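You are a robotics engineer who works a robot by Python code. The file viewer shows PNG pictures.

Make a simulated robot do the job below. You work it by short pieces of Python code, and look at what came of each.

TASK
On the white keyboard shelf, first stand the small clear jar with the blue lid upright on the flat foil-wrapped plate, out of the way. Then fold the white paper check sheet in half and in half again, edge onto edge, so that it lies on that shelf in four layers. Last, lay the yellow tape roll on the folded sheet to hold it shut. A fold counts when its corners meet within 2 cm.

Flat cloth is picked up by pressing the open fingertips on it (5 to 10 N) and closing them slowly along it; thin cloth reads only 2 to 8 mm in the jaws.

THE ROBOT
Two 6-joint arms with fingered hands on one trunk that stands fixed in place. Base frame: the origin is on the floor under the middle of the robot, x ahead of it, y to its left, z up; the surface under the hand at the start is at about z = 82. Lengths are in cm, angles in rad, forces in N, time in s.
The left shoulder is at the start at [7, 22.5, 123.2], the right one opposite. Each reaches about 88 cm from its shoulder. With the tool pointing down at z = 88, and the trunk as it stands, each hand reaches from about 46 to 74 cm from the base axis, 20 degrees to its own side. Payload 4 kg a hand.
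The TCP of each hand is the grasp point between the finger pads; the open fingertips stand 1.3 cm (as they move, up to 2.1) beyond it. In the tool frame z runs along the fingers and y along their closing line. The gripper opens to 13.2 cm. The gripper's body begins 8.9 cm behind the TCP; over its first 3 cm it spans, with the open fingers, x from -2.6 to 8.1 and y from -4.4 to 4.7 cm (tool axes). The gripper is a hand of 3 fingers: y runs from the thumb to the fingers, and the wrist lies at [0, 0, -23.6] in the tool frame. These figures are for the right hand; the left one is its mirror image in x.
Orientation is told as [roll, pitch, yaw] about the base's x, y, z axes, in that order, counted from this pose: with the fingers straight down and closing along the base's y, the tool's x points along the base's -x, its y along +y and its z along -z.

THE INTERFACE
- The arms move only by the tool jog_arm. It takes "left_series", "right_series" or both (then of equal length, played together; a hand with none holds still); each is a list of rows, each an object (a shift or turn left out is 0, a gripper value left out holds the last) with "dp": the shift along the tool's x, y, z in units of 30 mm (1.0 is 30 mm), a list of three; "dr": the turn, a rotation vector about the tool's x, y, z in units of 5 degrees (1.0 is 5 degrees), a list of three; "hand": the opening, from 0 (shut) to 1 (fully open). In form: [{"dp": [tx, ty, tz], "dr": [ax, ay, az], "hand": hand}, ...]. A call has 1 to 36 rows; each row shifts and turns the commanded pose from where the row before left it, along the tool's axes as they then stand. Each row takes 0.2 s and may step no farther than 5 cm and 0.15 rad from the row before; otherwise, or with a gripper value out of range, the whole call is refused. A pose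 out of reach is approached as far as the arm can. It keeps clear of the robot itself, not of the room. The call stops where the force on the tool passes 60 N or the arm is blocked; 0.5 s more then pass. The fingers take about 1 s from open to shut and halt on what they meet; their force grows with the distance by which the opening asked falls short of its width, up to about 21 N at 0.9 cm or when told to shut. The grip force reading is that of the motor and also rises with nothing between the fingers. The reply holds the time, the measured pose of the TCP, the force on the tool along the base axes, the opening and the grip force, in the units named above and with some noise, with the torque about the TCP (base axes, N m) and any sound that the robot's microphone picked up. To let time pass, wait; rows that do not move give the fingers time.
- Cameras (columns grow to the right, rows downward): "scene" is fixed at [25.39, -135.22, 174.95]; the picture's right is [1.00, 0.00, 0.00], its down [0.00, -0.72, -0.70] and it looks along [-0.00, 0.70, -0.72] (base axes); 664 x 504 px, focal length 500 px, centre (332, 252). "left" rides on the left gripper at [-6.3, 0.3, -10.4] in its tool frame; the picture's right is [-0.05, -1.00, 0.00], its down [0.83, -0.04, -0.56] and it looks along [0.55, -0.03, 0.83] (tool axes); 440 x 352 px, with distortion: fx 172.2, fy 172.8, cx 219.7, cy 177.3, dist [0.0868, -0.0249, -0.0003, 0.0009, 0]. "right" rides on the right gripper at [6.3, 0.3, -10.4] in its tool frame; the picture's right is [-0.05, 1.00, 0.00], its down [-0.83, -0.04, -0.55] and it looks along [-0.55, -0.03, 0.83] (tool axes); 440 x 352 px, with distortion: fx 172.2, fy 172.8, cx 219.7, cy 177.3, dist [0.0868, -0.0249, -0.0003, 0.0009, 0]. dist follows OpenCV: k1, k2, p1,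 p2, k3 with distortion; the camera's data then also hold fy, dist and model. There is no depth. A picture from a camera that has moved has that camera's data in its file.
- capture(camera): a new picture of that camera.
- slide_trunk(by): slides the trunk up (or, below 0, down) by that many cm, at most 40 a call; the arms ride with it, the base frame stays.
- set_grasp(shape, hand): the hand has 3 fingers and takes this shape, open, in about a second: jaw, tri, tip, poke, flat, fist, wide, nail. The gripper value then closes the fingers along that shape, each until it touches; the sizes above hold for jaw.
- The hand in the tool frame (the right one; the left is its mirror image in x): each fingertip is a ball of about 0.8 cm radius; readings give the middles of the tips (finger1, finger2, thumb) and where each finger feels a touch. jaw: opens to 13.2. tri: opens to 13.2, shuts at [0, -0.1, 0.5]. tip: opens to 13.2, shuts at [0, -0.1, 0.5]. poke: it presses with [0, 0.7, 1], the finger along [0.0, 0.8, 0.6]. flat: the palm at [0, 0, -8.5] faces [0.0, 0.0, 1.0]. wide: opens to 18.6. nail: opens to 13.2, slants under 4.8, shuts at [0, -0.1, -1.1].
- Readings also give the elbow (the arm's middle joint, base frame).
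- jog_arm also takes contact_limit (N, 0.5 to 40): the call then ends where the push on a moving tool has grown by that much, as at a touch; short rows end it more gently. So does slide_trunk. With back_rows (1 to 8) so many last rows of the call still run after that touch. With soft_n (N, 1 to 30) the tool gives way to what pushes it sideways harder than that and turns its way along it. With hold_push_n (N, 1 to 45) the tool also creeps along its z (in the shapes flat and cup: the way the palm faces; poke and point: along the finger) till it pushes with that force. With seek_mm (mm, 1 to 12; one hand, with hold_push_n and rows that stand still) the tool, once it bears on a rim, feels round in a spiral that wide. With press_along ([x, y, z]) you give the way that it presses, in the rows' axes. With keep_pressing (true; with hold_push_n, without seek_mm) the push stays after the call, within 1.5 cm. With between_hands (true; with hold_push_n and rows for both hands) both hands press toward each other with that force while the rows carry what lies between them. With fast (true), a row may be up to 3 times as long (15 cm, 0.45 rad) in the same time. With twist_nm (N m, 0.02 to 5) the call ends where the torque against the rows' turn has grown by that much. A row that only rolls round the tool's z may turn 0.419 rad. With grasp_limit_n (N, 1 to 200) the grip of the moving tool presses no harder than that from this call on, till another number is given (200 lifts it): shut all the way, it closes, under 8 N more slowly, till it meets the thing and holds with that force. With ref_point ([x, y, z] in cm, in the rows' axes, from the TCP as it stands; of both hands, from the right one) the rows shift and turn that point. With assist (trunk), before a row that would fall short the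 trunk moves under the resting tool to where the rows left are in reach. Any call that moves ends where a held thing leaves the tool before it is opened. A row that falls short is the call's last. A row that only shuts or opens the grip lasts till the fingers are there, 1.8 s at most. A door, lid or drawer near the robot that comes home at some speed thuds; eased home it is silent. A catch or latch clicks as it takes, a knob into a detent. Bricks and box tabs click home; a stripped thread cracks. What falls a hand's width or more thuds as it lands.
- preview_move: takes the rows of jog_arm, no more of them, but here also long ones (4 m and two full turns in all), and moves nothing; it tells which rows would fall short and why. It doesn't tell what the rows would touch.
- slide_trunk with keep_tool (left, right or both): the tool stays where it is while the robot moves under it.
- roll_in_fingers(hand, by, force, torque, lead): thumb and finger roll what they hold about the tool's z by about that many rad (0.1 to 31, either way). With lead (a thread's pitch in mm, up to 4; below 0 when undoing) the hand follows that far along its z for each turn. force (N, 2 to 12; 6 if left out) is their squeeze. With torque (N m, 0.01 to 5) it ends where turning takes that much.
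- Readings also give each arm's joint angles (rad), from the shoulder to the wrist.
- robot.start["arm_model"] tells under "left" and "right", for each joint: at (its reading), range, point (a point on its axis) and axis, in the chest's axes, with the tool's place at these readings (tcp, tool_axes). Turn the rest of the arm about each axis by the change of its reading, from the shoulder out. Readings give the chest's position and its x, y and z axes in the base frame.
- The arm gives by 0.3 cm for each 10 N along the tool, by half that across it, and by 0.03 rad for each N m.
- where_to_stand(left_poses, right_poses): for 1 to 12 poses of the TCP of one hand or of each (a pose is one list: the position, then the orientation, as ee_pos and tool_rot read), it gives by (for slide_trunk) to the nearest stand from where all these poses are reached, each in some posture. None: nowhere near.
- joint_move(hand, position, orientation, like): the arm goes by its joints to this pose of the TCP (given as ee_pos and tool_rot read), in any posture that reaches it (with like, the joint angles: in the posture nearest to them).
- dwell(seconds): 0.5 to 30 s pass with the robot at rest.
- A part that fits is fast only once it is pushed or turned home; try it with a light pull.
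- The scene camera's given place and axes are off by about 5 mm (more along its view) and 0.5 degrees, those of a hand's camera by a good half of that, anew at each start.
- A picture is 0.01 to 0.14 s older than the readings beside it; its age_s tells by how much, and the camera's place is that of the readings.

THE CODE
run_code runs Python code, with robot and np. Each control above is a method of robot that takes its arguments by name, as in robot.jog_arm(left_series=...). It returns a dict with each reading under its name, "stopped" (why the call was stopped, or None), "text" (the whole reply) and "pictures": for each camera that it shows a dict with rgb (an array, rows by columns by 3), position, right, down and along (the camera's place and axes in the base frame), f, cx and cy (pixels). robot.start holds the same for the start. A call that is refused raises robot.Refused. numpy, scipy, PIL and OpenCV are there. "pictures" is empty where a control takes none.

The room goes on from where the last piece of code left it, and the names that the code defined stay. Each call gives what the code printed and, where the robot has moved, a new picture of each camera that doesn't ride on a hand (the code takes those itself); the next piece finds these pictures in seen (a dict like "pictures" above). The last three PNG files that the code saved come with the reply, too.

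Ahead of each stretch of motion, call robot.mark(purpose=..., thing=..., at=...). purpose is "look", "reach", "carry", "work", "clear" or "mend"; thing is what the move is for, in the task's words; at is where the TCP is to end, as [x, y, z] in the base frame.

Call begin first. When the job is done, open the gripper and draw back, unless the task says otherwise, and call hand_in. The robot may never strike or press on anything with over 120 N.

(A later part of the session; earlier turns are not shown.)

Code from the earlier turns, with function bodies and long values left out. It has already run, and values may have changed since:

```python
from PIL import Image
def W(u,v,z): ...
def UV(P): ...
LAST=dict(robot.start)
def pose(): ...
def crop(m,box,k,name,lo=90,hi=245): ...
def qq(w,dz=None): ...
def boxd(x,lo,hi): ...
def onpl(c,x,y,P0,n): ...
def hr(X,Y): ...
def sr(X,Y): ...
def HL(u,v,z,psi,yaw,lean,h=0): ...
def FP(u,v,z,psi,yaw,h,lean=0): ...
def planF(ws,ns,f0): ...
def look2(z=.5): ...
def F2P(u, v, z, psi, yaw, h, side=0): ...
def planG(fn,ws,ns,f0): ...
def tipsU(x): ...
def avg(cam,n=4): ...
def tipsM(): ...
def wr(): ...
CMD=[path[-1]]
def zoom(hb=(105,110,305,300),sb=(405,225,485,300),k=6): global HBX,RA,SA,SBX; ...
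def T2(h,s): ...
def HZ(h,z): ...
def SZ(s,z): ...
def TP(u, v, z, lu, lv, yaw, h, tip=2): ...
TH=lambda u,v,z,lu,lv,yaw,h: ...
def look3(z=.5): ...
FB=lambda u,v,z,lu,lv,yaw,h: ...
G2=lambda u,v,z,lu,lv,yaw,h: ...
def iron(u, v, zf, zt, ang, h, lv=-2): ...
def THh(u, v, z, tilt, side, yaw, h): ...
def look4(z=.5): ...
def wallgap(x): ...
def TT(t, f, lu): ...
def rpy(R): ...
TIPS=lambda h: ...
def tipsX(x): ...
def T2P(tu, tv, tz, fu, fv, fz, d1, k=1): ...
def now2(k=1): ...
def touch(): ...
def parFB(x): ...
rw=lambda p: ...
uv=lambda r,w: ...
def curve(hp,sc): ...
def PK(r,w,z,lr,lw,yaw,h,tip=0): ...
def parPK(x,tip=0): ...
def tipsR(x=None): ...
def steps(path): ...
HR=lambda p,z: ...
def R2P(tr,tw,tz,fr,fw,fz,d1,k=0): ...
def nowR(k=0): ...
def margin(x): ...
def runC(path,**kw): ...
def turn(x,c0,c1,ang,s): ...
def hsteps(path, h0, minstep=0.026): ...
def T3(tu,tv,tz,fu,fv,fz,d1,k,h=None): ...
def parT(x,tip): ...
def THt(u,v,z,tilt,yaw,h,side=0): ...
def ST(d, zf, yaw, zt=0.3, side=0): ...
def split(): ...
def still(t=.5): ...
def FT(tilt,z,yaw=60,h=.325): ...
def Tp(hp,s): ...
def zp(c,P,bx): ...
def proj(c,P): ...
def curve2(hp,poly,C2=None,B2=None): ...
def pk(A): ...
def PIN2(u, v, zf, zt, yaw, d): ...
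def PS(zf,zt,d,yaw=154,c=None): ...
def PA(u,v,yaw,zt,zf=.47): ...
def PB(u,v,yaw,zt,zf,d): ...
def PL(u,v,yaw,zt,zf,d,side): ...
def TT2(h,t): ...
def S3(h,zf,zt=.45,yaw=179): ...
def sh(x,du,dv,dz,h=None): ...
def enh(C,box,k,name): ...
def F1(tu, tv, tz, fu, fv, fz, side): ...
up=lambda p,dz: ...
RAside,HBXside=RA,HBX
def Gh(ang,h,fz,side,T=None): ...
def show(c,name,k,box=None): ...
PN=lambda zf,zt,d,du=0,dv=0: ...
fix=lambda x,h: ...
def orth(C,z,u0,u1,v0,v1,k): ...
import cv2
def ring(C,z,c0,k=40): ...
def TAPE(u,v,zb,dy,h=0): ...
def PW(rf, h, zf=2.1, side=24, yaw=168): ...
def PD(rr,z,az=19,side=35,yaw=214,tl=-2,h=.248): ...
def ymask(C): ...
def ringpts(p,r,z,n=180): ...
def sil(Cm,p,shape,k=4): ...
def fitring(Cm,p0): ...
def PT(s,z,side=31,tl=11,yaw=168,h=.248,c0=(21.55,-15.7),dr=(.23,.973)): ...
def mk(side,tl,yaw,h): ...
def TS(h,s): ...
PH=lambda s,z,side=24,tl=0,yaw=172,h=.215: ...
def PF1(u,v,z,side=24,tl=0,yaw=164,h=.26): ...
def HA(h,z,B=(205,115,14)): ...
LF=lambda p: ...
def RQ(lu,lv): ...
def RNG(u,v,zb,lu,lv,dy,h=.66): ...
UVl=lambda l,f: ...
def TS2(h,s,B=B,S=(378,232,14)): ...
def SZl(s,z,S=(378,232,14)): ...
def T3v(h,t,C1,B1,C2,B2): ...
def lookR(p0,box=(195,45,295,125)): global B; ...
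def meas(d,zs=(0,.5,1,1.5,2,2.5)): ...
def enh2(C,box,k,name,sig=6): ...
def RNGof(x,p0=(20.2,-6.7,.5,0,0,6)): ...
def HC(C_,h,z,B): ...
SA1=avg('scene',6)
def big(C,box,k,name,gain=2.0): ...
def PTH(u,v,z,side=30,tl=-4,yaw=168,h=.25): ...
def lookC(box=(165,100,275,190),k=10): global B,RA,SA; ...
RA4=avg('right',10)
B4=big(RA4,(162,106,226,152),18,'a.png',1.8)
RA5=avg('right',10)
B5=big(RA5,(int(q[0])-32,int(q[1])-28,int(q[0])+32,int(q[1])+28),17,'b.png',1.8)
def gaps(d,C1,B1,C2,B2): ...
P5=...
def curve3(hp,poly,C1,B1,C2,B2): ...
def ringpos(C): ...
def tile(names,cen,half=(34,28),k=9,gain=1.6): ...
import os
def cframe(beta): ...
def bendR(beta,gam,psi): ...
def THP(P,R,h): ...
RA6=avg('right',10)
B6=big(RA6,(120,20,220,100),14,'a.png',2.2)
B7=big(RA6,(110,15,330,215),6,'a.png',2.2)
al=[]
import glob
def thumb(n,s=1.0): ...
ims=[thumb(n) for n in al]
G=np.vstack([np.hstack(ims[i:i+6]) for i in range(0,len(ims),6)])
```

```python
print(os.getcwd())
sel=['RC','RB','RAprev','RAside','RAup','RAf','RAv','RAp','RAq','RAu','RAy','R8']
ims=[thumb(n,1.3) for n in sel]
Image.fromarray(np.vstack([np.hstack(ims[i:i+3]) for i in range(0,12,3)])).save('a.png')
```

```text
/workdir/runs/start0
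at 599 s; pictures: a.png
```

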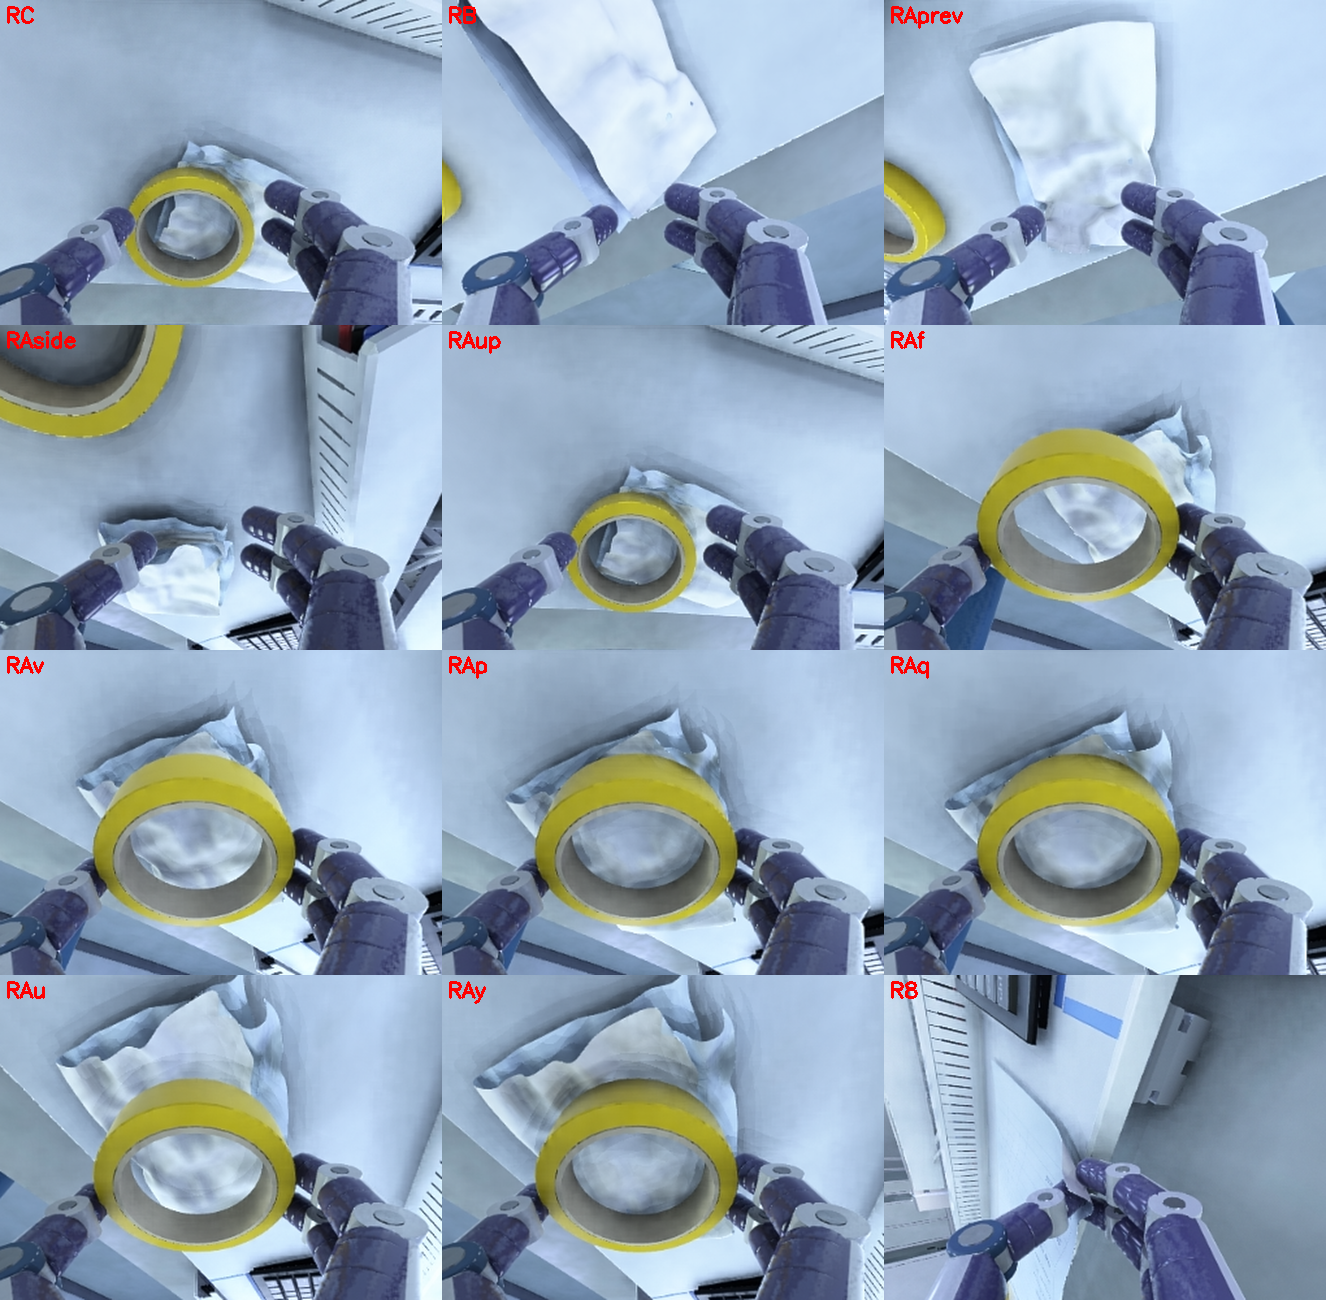

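```python
def tl(n,cx,cy,hw=32,hh=26,k=9,g=1.8):
    C=globals()[n];big(C,(cx-hw,cy-hh,cx+hw,cy+hh),k,'t.png',g);im=np.ascontiguousarray(np.array(Image.open('t.png'))[::-1,::-1]);cv2.putText(im,n,(5,25),0,.9,(255,0,0),2);return im
S_=[('RAside',212,168),('RAf',280,88),('RAv',225,72),('RAp',228,68),('RAu',228,32),('RAy',235,36)]
ims=[tl(*s) for s in S_];os.remove('t.png')
Image.fromarray(np.vstack([np.hstack(ims[:3]),np.hstack(ims[3:])])).save('a.png')
big(RAside,(125,135,255,235),10,'b.png',1.6);Image.open('b.png').rotate(180).save('b.png')
```

```text
at 599 s; pictures: a.png, b.png
```

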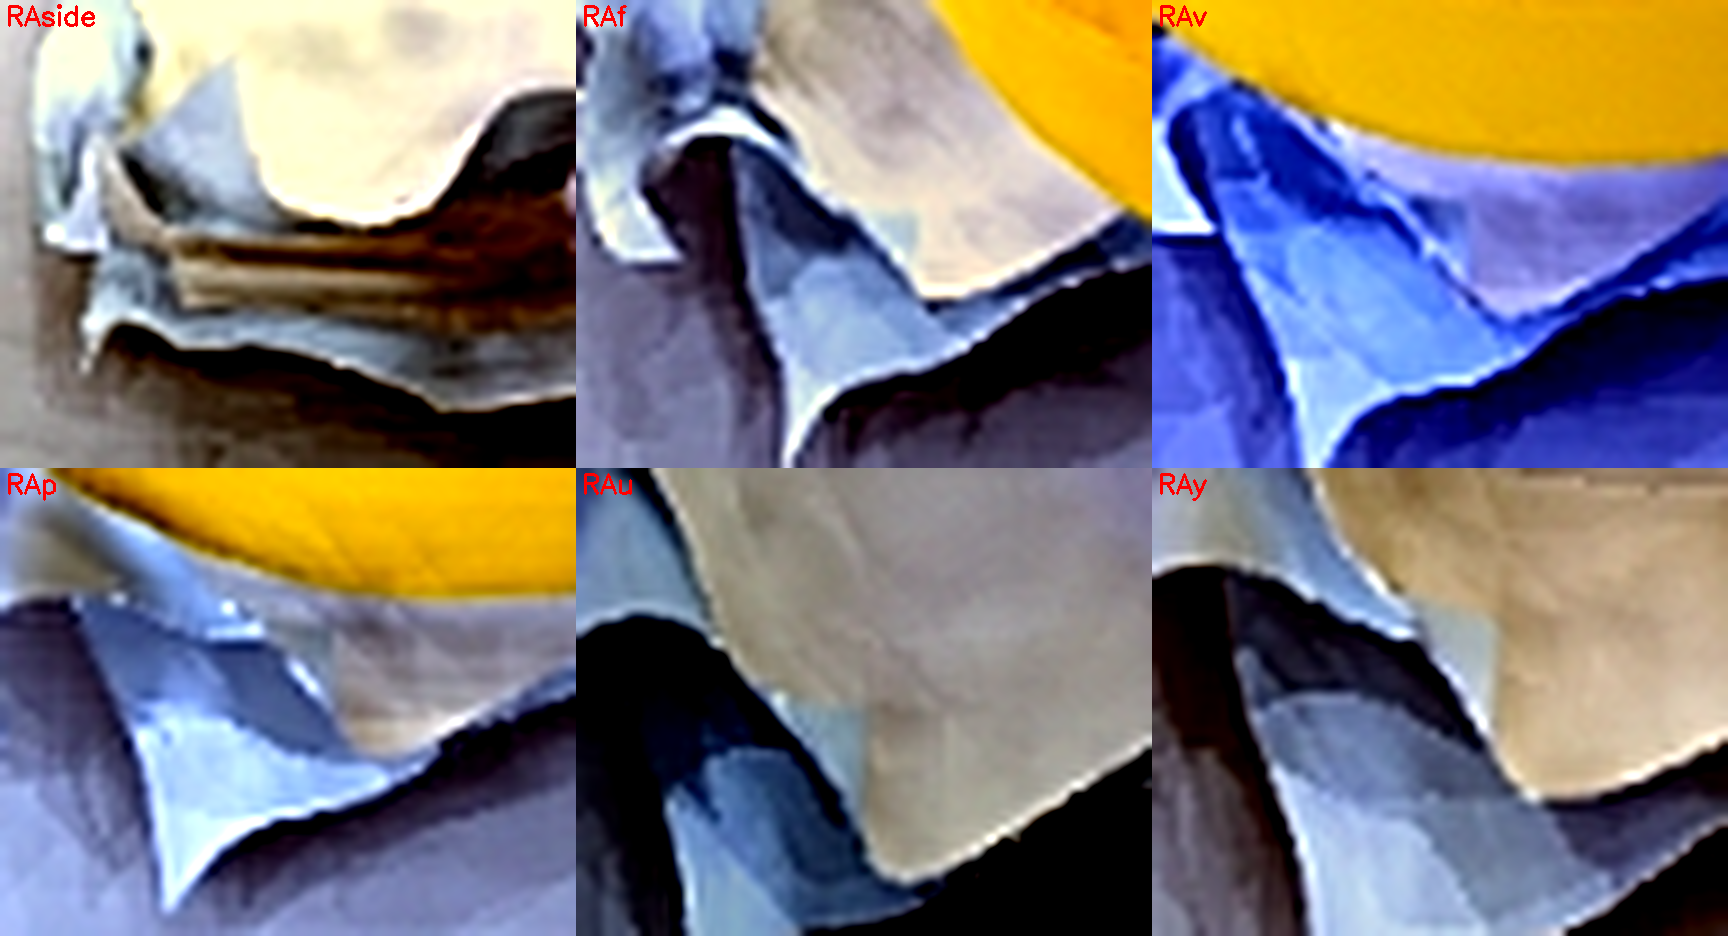

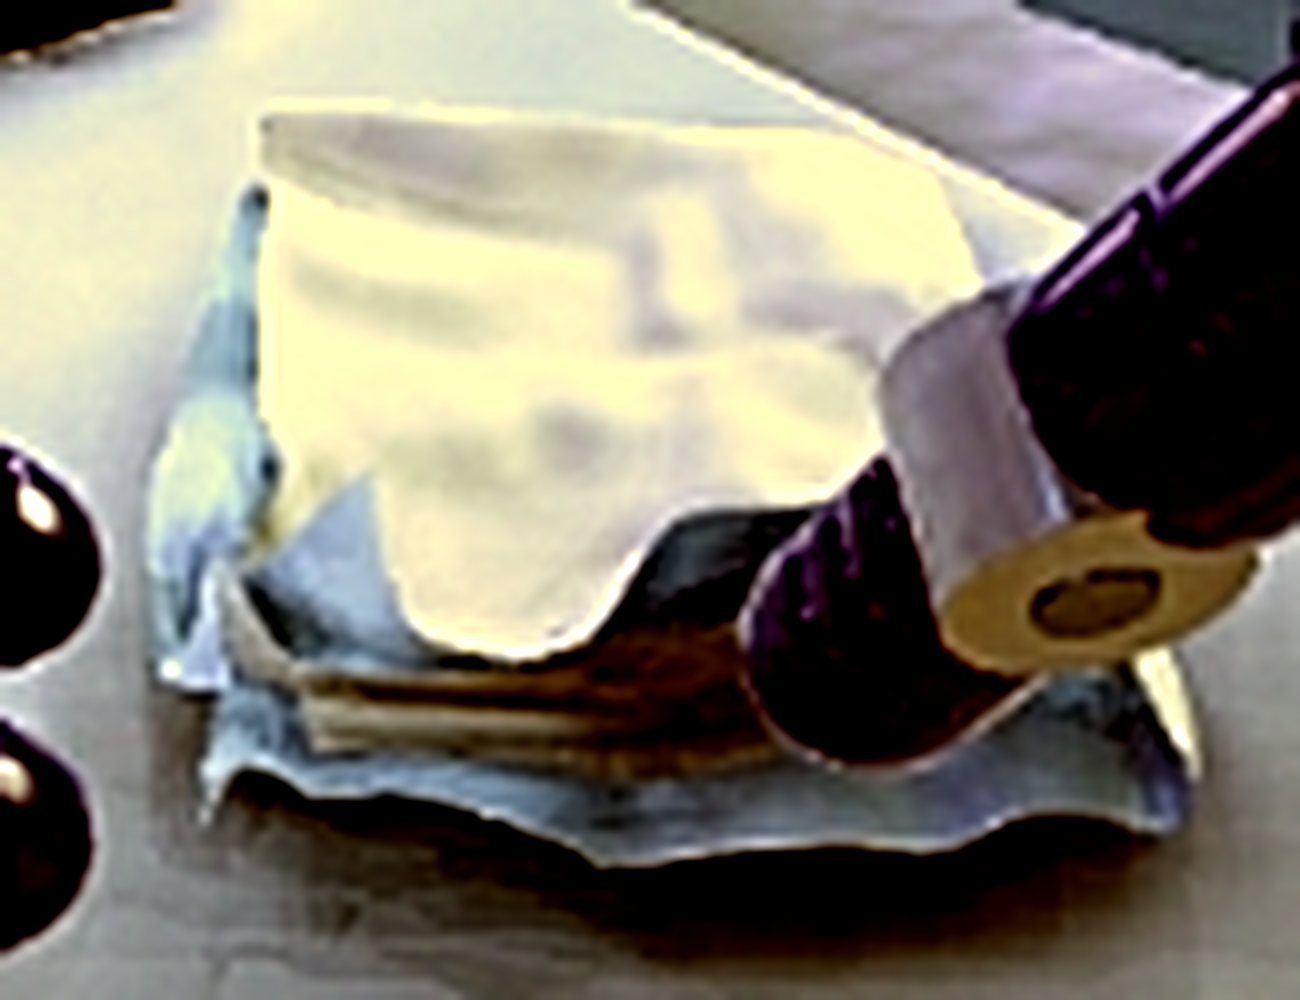

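```python
print(T3v((372,655),(485,722),RA5,B5,RA6,B6))
for z in (1.9,2.1,2.3,2.5):
    print(z,HC(RA5,(372,655),z,B5),HC(RA6,(485,722),z,B6),[((np.ravel(proj(RA4,W(*HC(RA5,(372,655),z,B5),82.15+z)))-B4[:2]+.5)*B4[2]).round()])
```

```text
([23.02, -8.24, 1.45], 0.02)
1.9 [23.17, -8.33] [22.91, -8.32] [array([419., 642.])]
2.1 [23.23, -8.36] [22.86, -8.36] [array([427., 670.])]
2.3 [23.29, -8.39] [22.81, -8.41] [array([435., 697.])]
2.5 [23.36, -8.42] [22.77, -8.46] [array([442., 725.])]
at 599 s; pictures: none, as the robot has not moved
```

```python
robot.mark(purpose="mend",thing="folded check sheet: turn its open corner to the shelf's edge",at=[float(x) for x in W(16.78,-5.3,82.15+4.86)])
p=planG(FB,[(16.78,-5.43,4.86,0,0,131,.515),(16.78,-5.32,4.86,0,0,207,.515),(16.78,-5.3,4.86,0,0,213,.515)],[2,12,2],(16.78,-5.44,4.72,0,0,125,.515))
r=runC(p+[p[-1]]*2)
RA7=avg('right',8);SA=avg('scene',3)
B7=big(RA7,(110,15,330,215),6,'a.png',1.6)
crop(SA['m'],(360,205,480,295),8,'b.png',60,255)
print(fitring(RA7,np.array([16.8,-5.3,1.0,0,0])))
```

```text
t 603.0 stop None w 6.75 gf 0.1 q [2.436, 0.96, 0.0, 1.787, 2.0, 0.742, -2.676]
[[19.96, -8.05, 4.11], [17.99, -9.52, 4.26], [14.32, -1.72, 4.47]] ('F uvz', array([-0.1,  0.3,  0.3]), 'M uvz', array([0.01, 0.01, 0.02])) mean [0.02, 0.14, 0.04] touch None
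(array([16.59, -5.79,  0.98,  0.7 , -2.06]), 204)
at 603 s; pictures: scene, a.png, b.png
```

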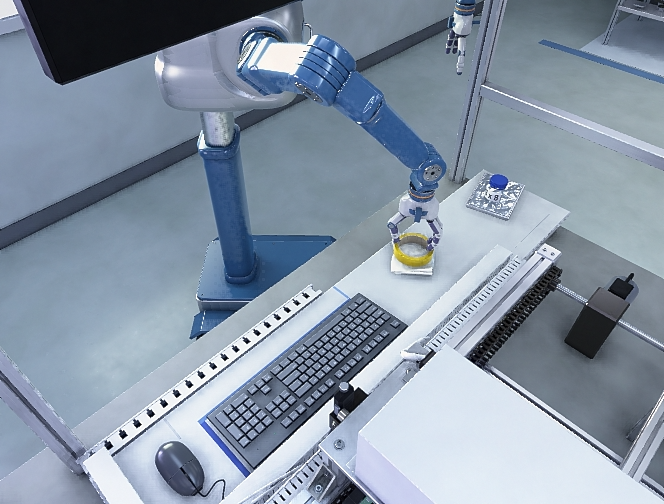

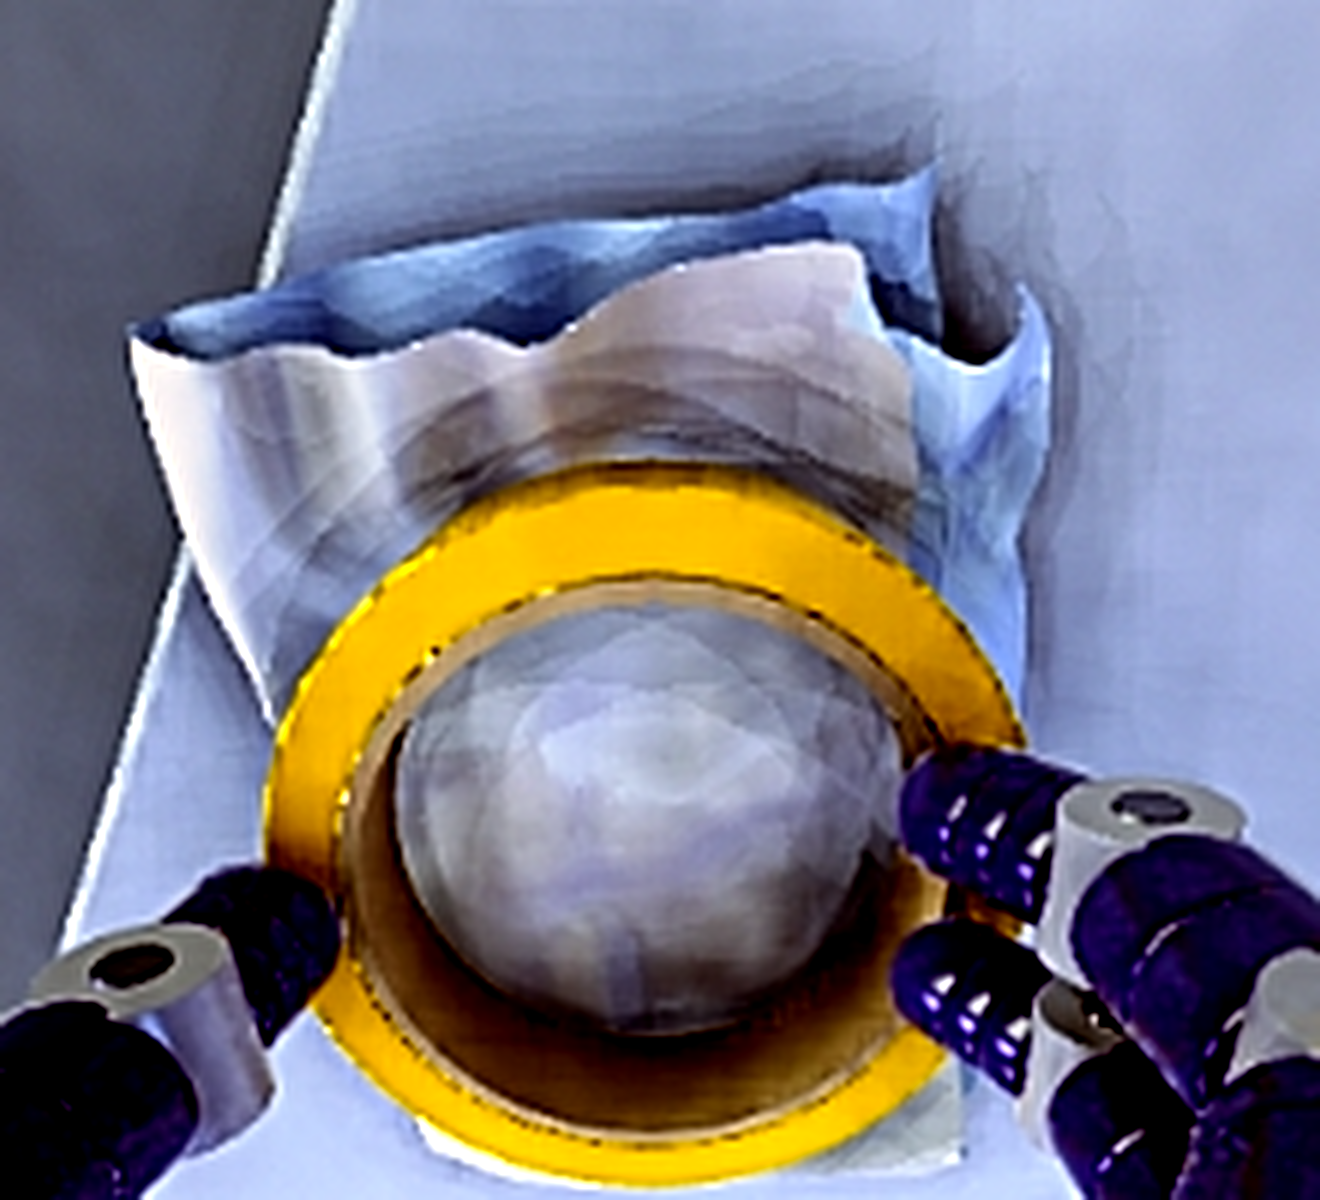

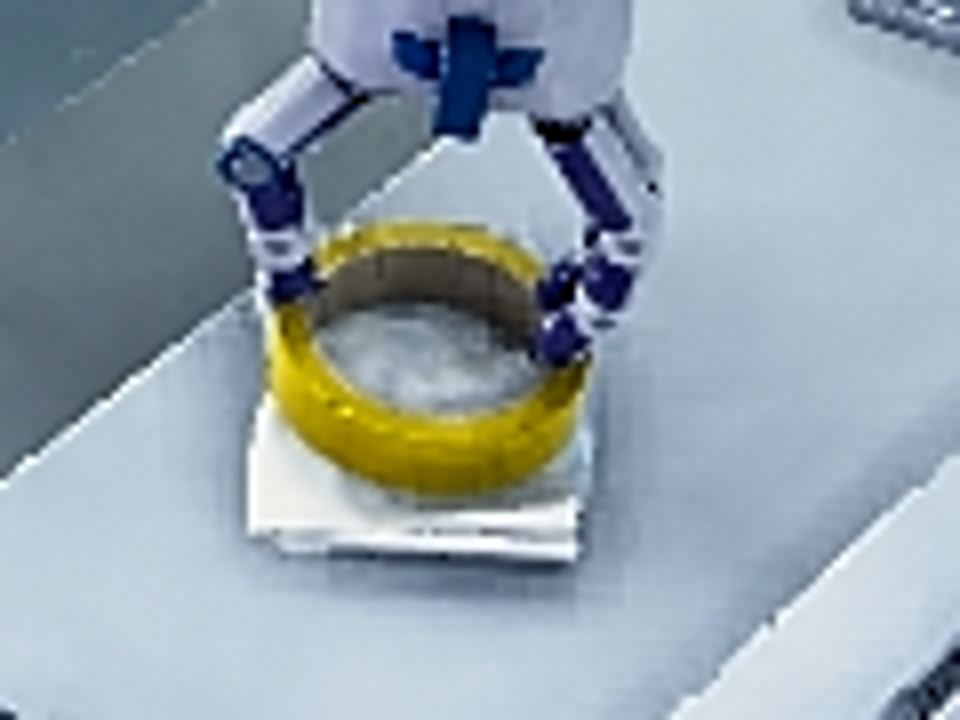

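```python
for n,h,z in (('A',(935,168),.5),('Dp',(1020,287),1.5),('Da',(850,245),2.0),('D',(855,310),2.1),('E',(130,330),1.5),('M',(962,1160),1.5),('edge',(340,10),0),('edge',(70,930),0)): print(n,HC(RA7,h,z,B7))
B7b=big(RA7,(225,30,305,110),14,'a.png',2.0)
print(fitring(RA7,np.array([16.6,-5.8,1.1,0,0])),fitring(SA,np.array([16.6,-5.8,1.1,0,0])),fitring(SA1,np.array([16.6,-5.8,1.1,0,0])))
print(LAST['right_fingertips'])
```

```text
A [24.87, -4.63]
Dp [24.41, -5.92]
Da [23.77, -4.04]
D [23.36, -4.4]
E [19.12, 2.35]
M [13.99, -13.76]
edge [22.75, 1.61]
edge [9.47, 1.63]
(array([16.58, -5.8 ,  0.96,  0.76, -1.82]), 202) (array([16.28, -5.63,  1.02,  6.38,  1.48]), 42) (array([16.94, -6.65,  1.5 ,  5.44, -0.39]), 44)
[[1.23, 4.09, 0.66], [-1.22, 4.23, 0.51], [0.0, -4.31, 0.34]]
at 603 s; pictures: a.png
```

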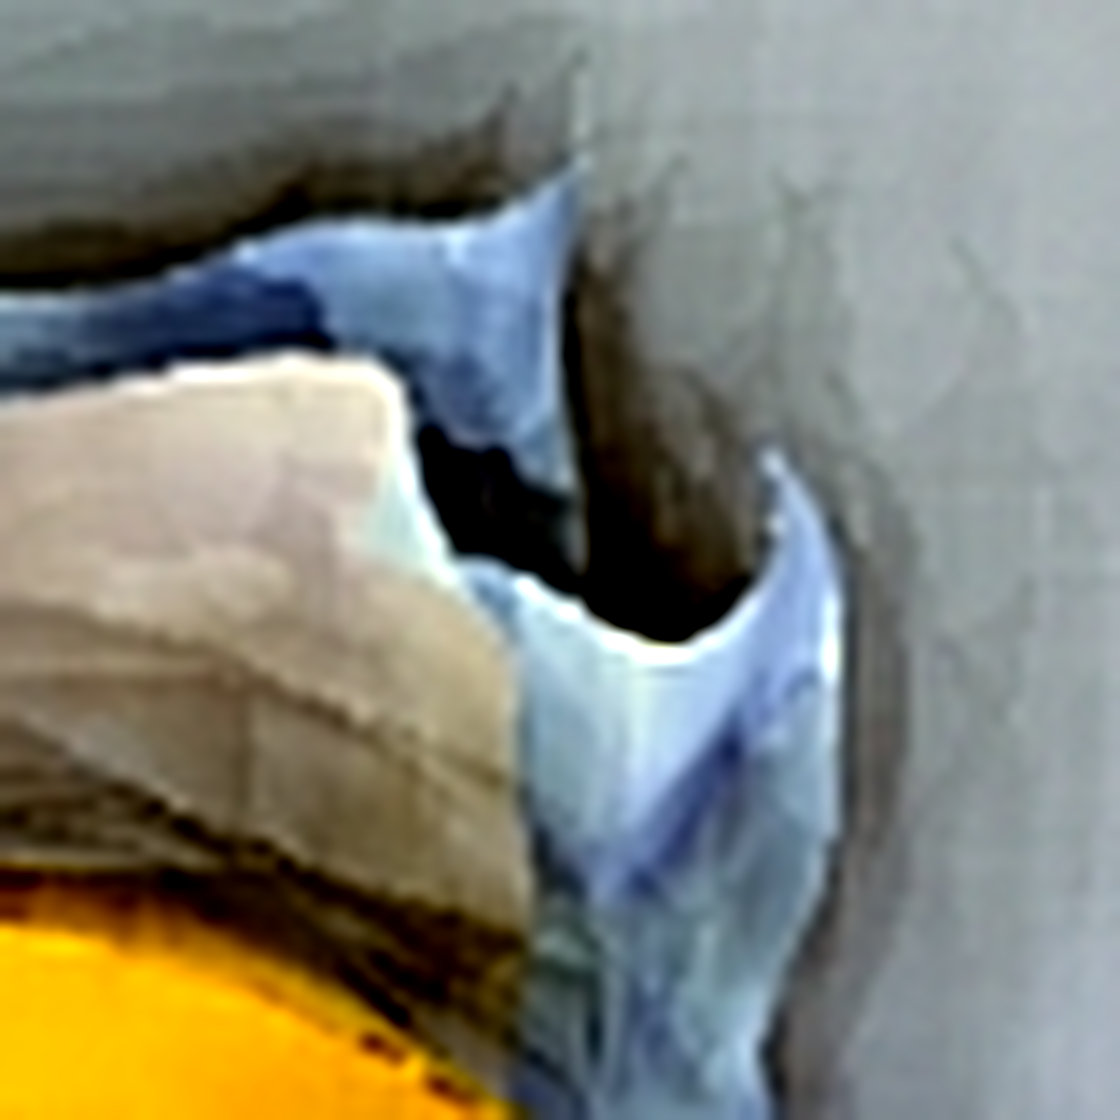

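```python
B7b=(225,30,14)
d56={'A':((455,203),(355,250)),'Dp':((680,428),(605,170)),'Da':((295,520),(305,625)),'D':((372,655),(485,722))}
_=gaps(d56,RA5,B5,RA6,B6)
# rigid fit of the earlier corner points to the new view
from scipy.optimize import least_squares
pts0={'A':(24.45,-9.4,.57),'Dp':(23.41,-9.96,1.53),'Da':(23.84,-8.15,2.0),'D':(23.23,-8.36,2.1)}
obs={'A':(582,160),'Dp':(770,452),'Da':(385,370),'D':(345,535)}
def rig(p,x):
    a=np.radians(x[0]);q=np.array(p[:2])-[23.8,-9];return np.r_[np.array([[np.cos(a),-np.sin(a)],[np.sin(a),np.cos(a)]])@q+x[1:3],p[2]]
def pj(C,p,B): return (np.ravel(proj(C,W(p[0],p[1],82.15+p[2])))-B[:2]+.5)*B[2]
for use in (['A','Da','D'],list(obs)):
    s=least_squares(lambda x:np.concatenate([pj(RA7,rig(pts0[n],x),B7b)-obs[n] for n in use]),[35,24,-5]);print(s.x.round(2))
    for n in obs: print(n,rig(pts0[n],s.x).round(2),HC(RA7,obs[n],pts0[n][2],B7b))
```

```text
A [24.39, -9.4, 0.34] 0.01
Dp [23.29, -10.19, 1.14] 0.18
Da [23.78, -8.21, 1.66] 0.03
D [23.02, -8.24, 1.45] 0.02
A Dp 3D 1.57  2D 1.35
A Da 3D 1.88  2D 1.34
A D 3D 2.11  2D 1.80
Dp Da 3D 2.10  2D 2.04
Dp D 3D 1.99  2D 1.97
Da D 3D 0.79  2D 0.76
[32.62 24.14 -4.66]
A [24.9  -4.65  0.57] [24.95, -4.61]
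Dp [24.33 -5.68  1.53] [24.43, -5.89]
Da [23.71 -3.92  2.  ] [23.77, -4.1]
D [23.31 -4.43  2.1 ] [23.2, -4.29]
[33.71 24.16 -4.71]
A [24.93 -4.68  0.57] [24.95, -4.61]
Dp [24.37 -5.72  1.53] [24.43, -5.89]
Da [23.73 -3.98  2.  ] [23.77, -4.1]
D [23.34 -4.49  2.1 ] [23.2, -4.29]
at 603 s; pictures: none, as the robot has not moved
```

```python
def RP(u,v,z,yaw,h):
    a=np.radians(yaw);return FB(u-.12*np.sin(a),v+.12*np.cos(a),z,0,0,yaw,h)
p=planG(RP,[(16.7,-5.5,5.5,207,.5),(16.6,-5.8,5.6,166,.485),(16.6,-5.8,5.2,157,.485),(16.6,-5.8,4.76,157,.485)],[2,6,2,2],(16.72,-5.2,4.86,213,.515))
r=runC(p+[p[-1]]*2)
RA8=avg('right',8)
B8=big(RA8,(110,15,330,215),6,'a.png',1.6)
print(fitring(RA8,np.array([16.6,-5.8,1.0,0,0])))
```

```text
t 606.1 stop None w 6.46 gf 0.0 q [2.419, 0.951, 0.0, 1.758, 2.04, 0.738, -1.735]
[[15.99, -10.18, 4.18], [13.87, -9.12, 4.14], [18.16, -2.07, 4.31]] ('F uvz', array([-0.3,  0.4,  1.5]), 'M uvz', array([ 0.01,  0.05, -0.03])) mean [-0.34, -0.18, 1.49] touch [-, [-1.56, 4.06, 1.4], [-0.51, -4.59, 1.43]]
(array([16.54, -5.85,  0.97,  0.32, -0.78]), 243)
at 606 s; pictures: scene, a.png
```

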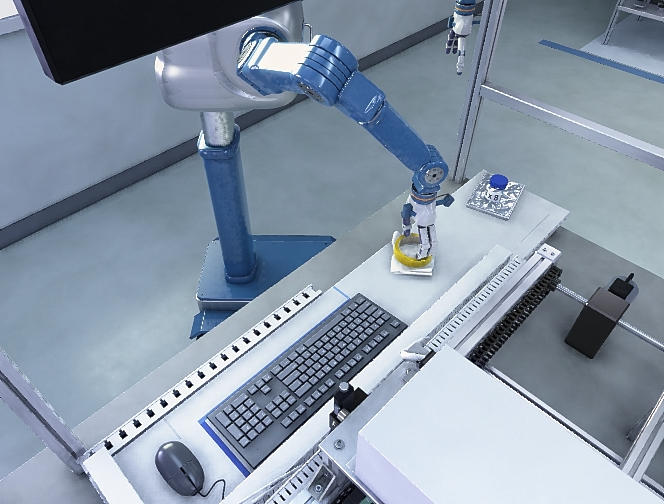

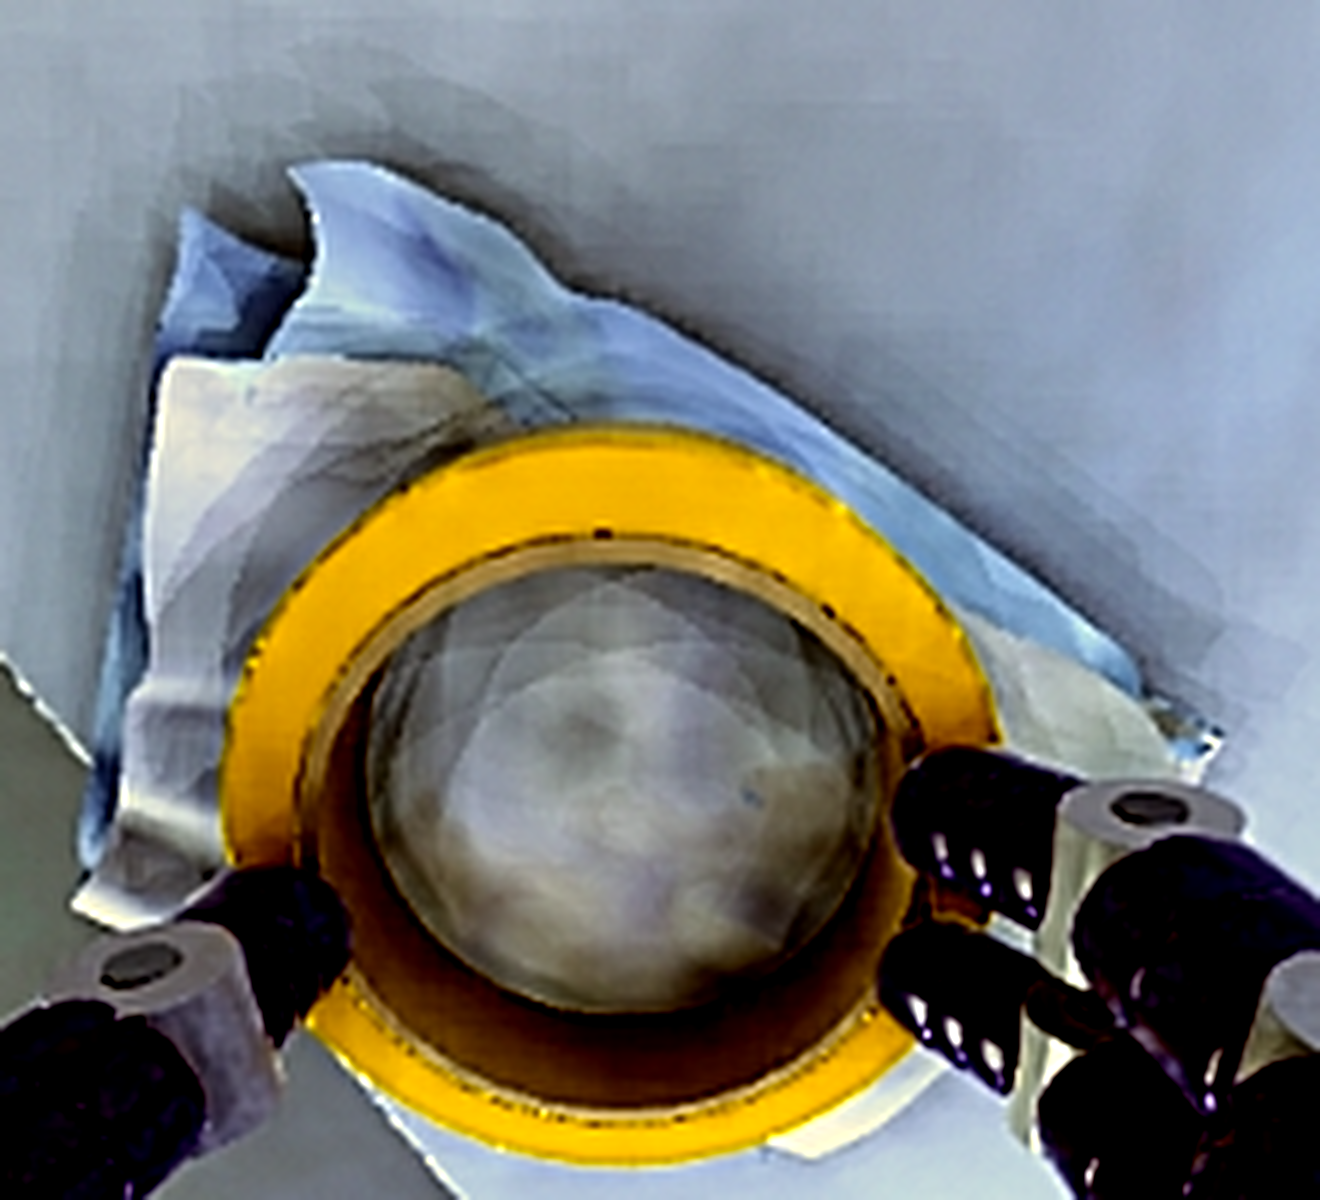

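```python
p=planG(RP,[(16.6,-5.75,4.76,161,.485),(16.6,-5.25,4.76,208,.485),(16.6,-5.2,4.76,212,.485)],[2,9,2],(16.6,-5.8,4.76,157,.485))
r=runC(p+[p[-1]]*2)
RA9=avg('right',8);SA=avg('scene',3)
B9=big(RA9,(110,15,330,215),6,'a.png',1.6)
crop(SA['m'],(360,205,480,295),8,'b.png',60,255)
print(fitring(RA9,np.array([16.6,-5.3,1.0,0,0])))
```

```text
t 609.2 stop None w 6.4 gf 0.1 q [2.435, 0.958, 0.0, 1.787, 2.004, 0.74, -2.656]
[[19.82, -8.14, 4.42], [17.73, -9.26, 4.37], [14.49, -1.87, 4.5]] ('F uvz', array([-0.6,  0. , -0.2]), 'M uvz', array([0.03, 0.04, 0.01])) mean [0.24, -0.07, -0.27] touch None
(array([16.51, -5.69,  1.04,  0.16, -1.35]), 201)
at 609 s; pictures: scene, a.png, b.png
```

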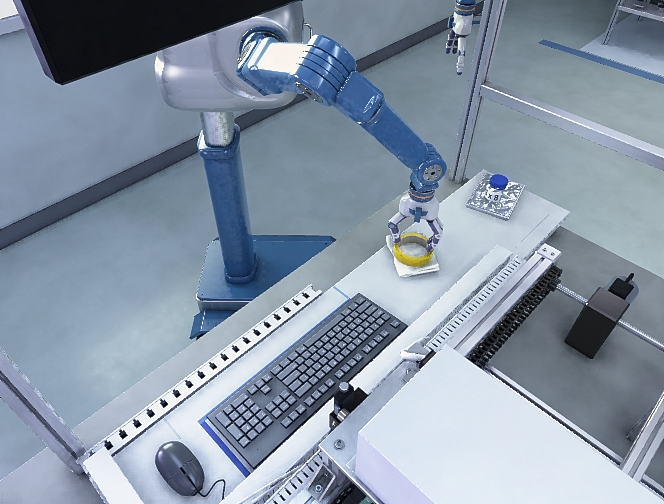

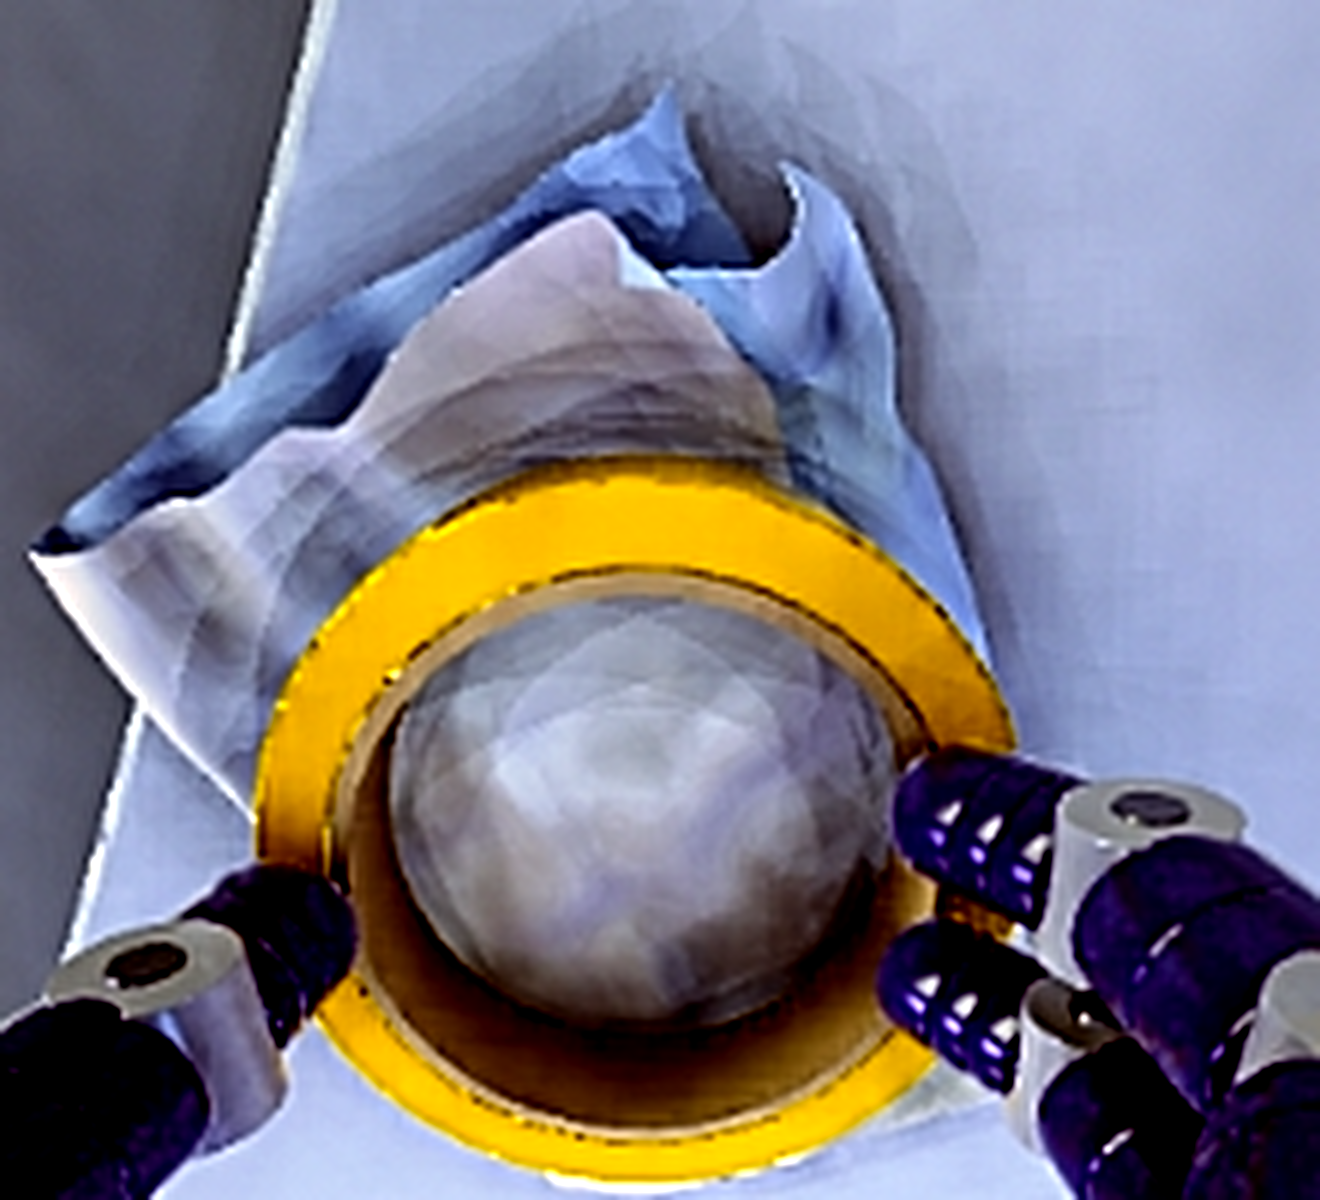

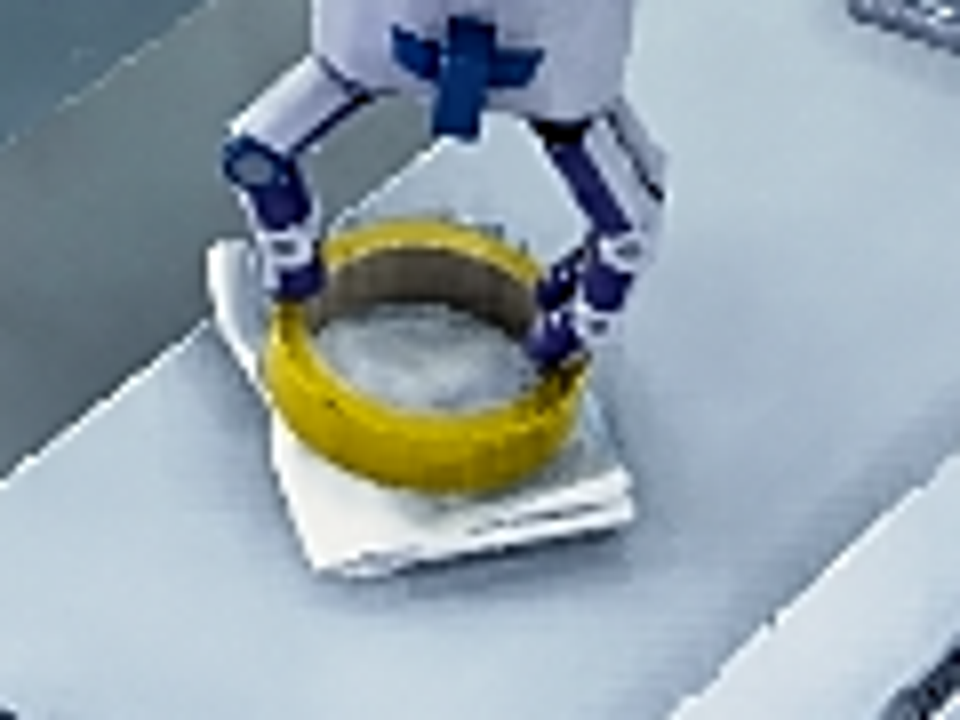

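```python
for n,h,z in (('A',(670,85),.5),('Dp',(780,162),1.5),('Da',(597,212),2.0),('D',(622,285),2.1),('E',(30,550),1.5)): print(n,HC(RA9,h,z,B9))
print(UV(pose()[0])-[0,0,82.15],UV(CMD[0][0])-[0,0,82.15])
p=planG(RP,[(16.5,-5.55,4.72,212,.485),(16.5,-5.58,4.56,212,.485)],[1,2],(16.6,-5.2,4.76,212,.485))
r=runC(p+[p[-1]]*2)
print(UV(pose()[0])-[0,0,82.15])
```

```text
A [24.01, -1.95]
Dp [23.97, -3.28]
Da [22.71, -1.83]
D [22.31, -2.33]
E [16.26, 2.84]
[16.64 -5.27  4.9 ] [16.66 -5.3   4.76]
t 610.3 stop None w 6.47 gf 0.0 q [2.426, 0.958, 0.0, 1.772, 2.014, 0.738, -2.674]
[[19.71, -8.66, 4.22], [17.62, -9.79, 4.17], [14.38, -2.39, 4.3]] ('F uvz', array([0.1, 0.3, 1. ]), 'M uvz', array([ 0.  ,  0.01, -0.03])) mean [0.03, 0.18, 1.58] touch [-, [-1.64, 4.12, 1.35], [-0.46, -4.57, 1.41]]
[16.53 -5.79  4.7 ]
at 610 s; pictures: scene
```

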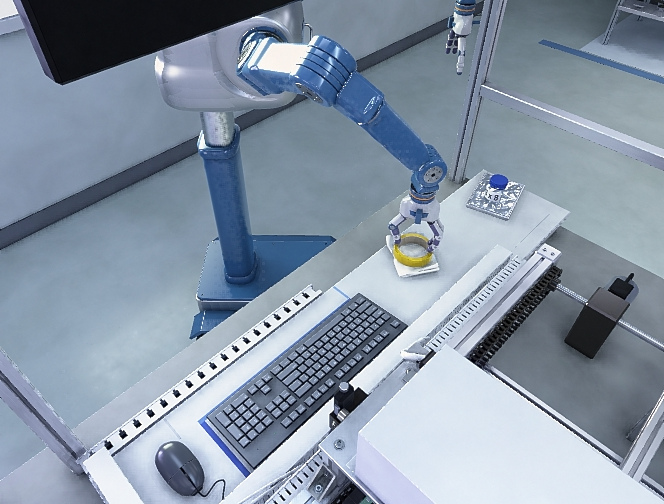

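```python
robot.mark(purpose="mend",thing="folded check sheet: bring its open corner over the shelf's edge",at=[float(x) for x in W(16.5,-3.2,82.15+4.7)])
p=planG(RP,[(16.5,-5.35,4.56,213.5,.485),(16.5,-3.4,4.56,225,.485),(16.5,-3.2,4.56,226,.485)],[2,7,2],(16.5,-5.58,4.56,212,.485))
print(margin(p[-1]))
r=runC(p+[p[-1]]*2,hold_push_n=1.4)
print(UV(pose()[0])-[0,0,82.15],UV(CMD[0][0])-[0,0,82.15])
RA9=avg('right',8);SA=avg('scene',3)
B9=big(RA9,(110,15,330,215),6,'a.png',1.6)
crop(SA['m'],(360,205,480,295),8,'b.png',60,255)
print(fitring(RA9,np.array([16.5,-3.3,1.0,0,0])))
```

```text
(0.22, 1.87)
t 613.3 stop None w 6.43 gf 0.1 q [2.475, 1.009, 0.0, 1.866, 1.887, 0.764, -2.803]
[[20.32, -5.29, 4.3], [18.57, -6.9, 4.24], [13.6, -0.54, 4.43]] ('F uvz', array([-0.4,  0.8,  0.7]), 'M uvz', array([0.  , 0.01, 0.  ])) mean [0.03, -0.21, 0.49] touch [-, -, [-0.06, -4.09, 1.31]]
[16.53 -3.3   4.8 ] [16.59 -3.28  4.56]
(array([16.43, -4.3 ,  1.02,  1.18, -1.2 ]), 185)
at 613 s; pictures: scene, a.png, b.png
```

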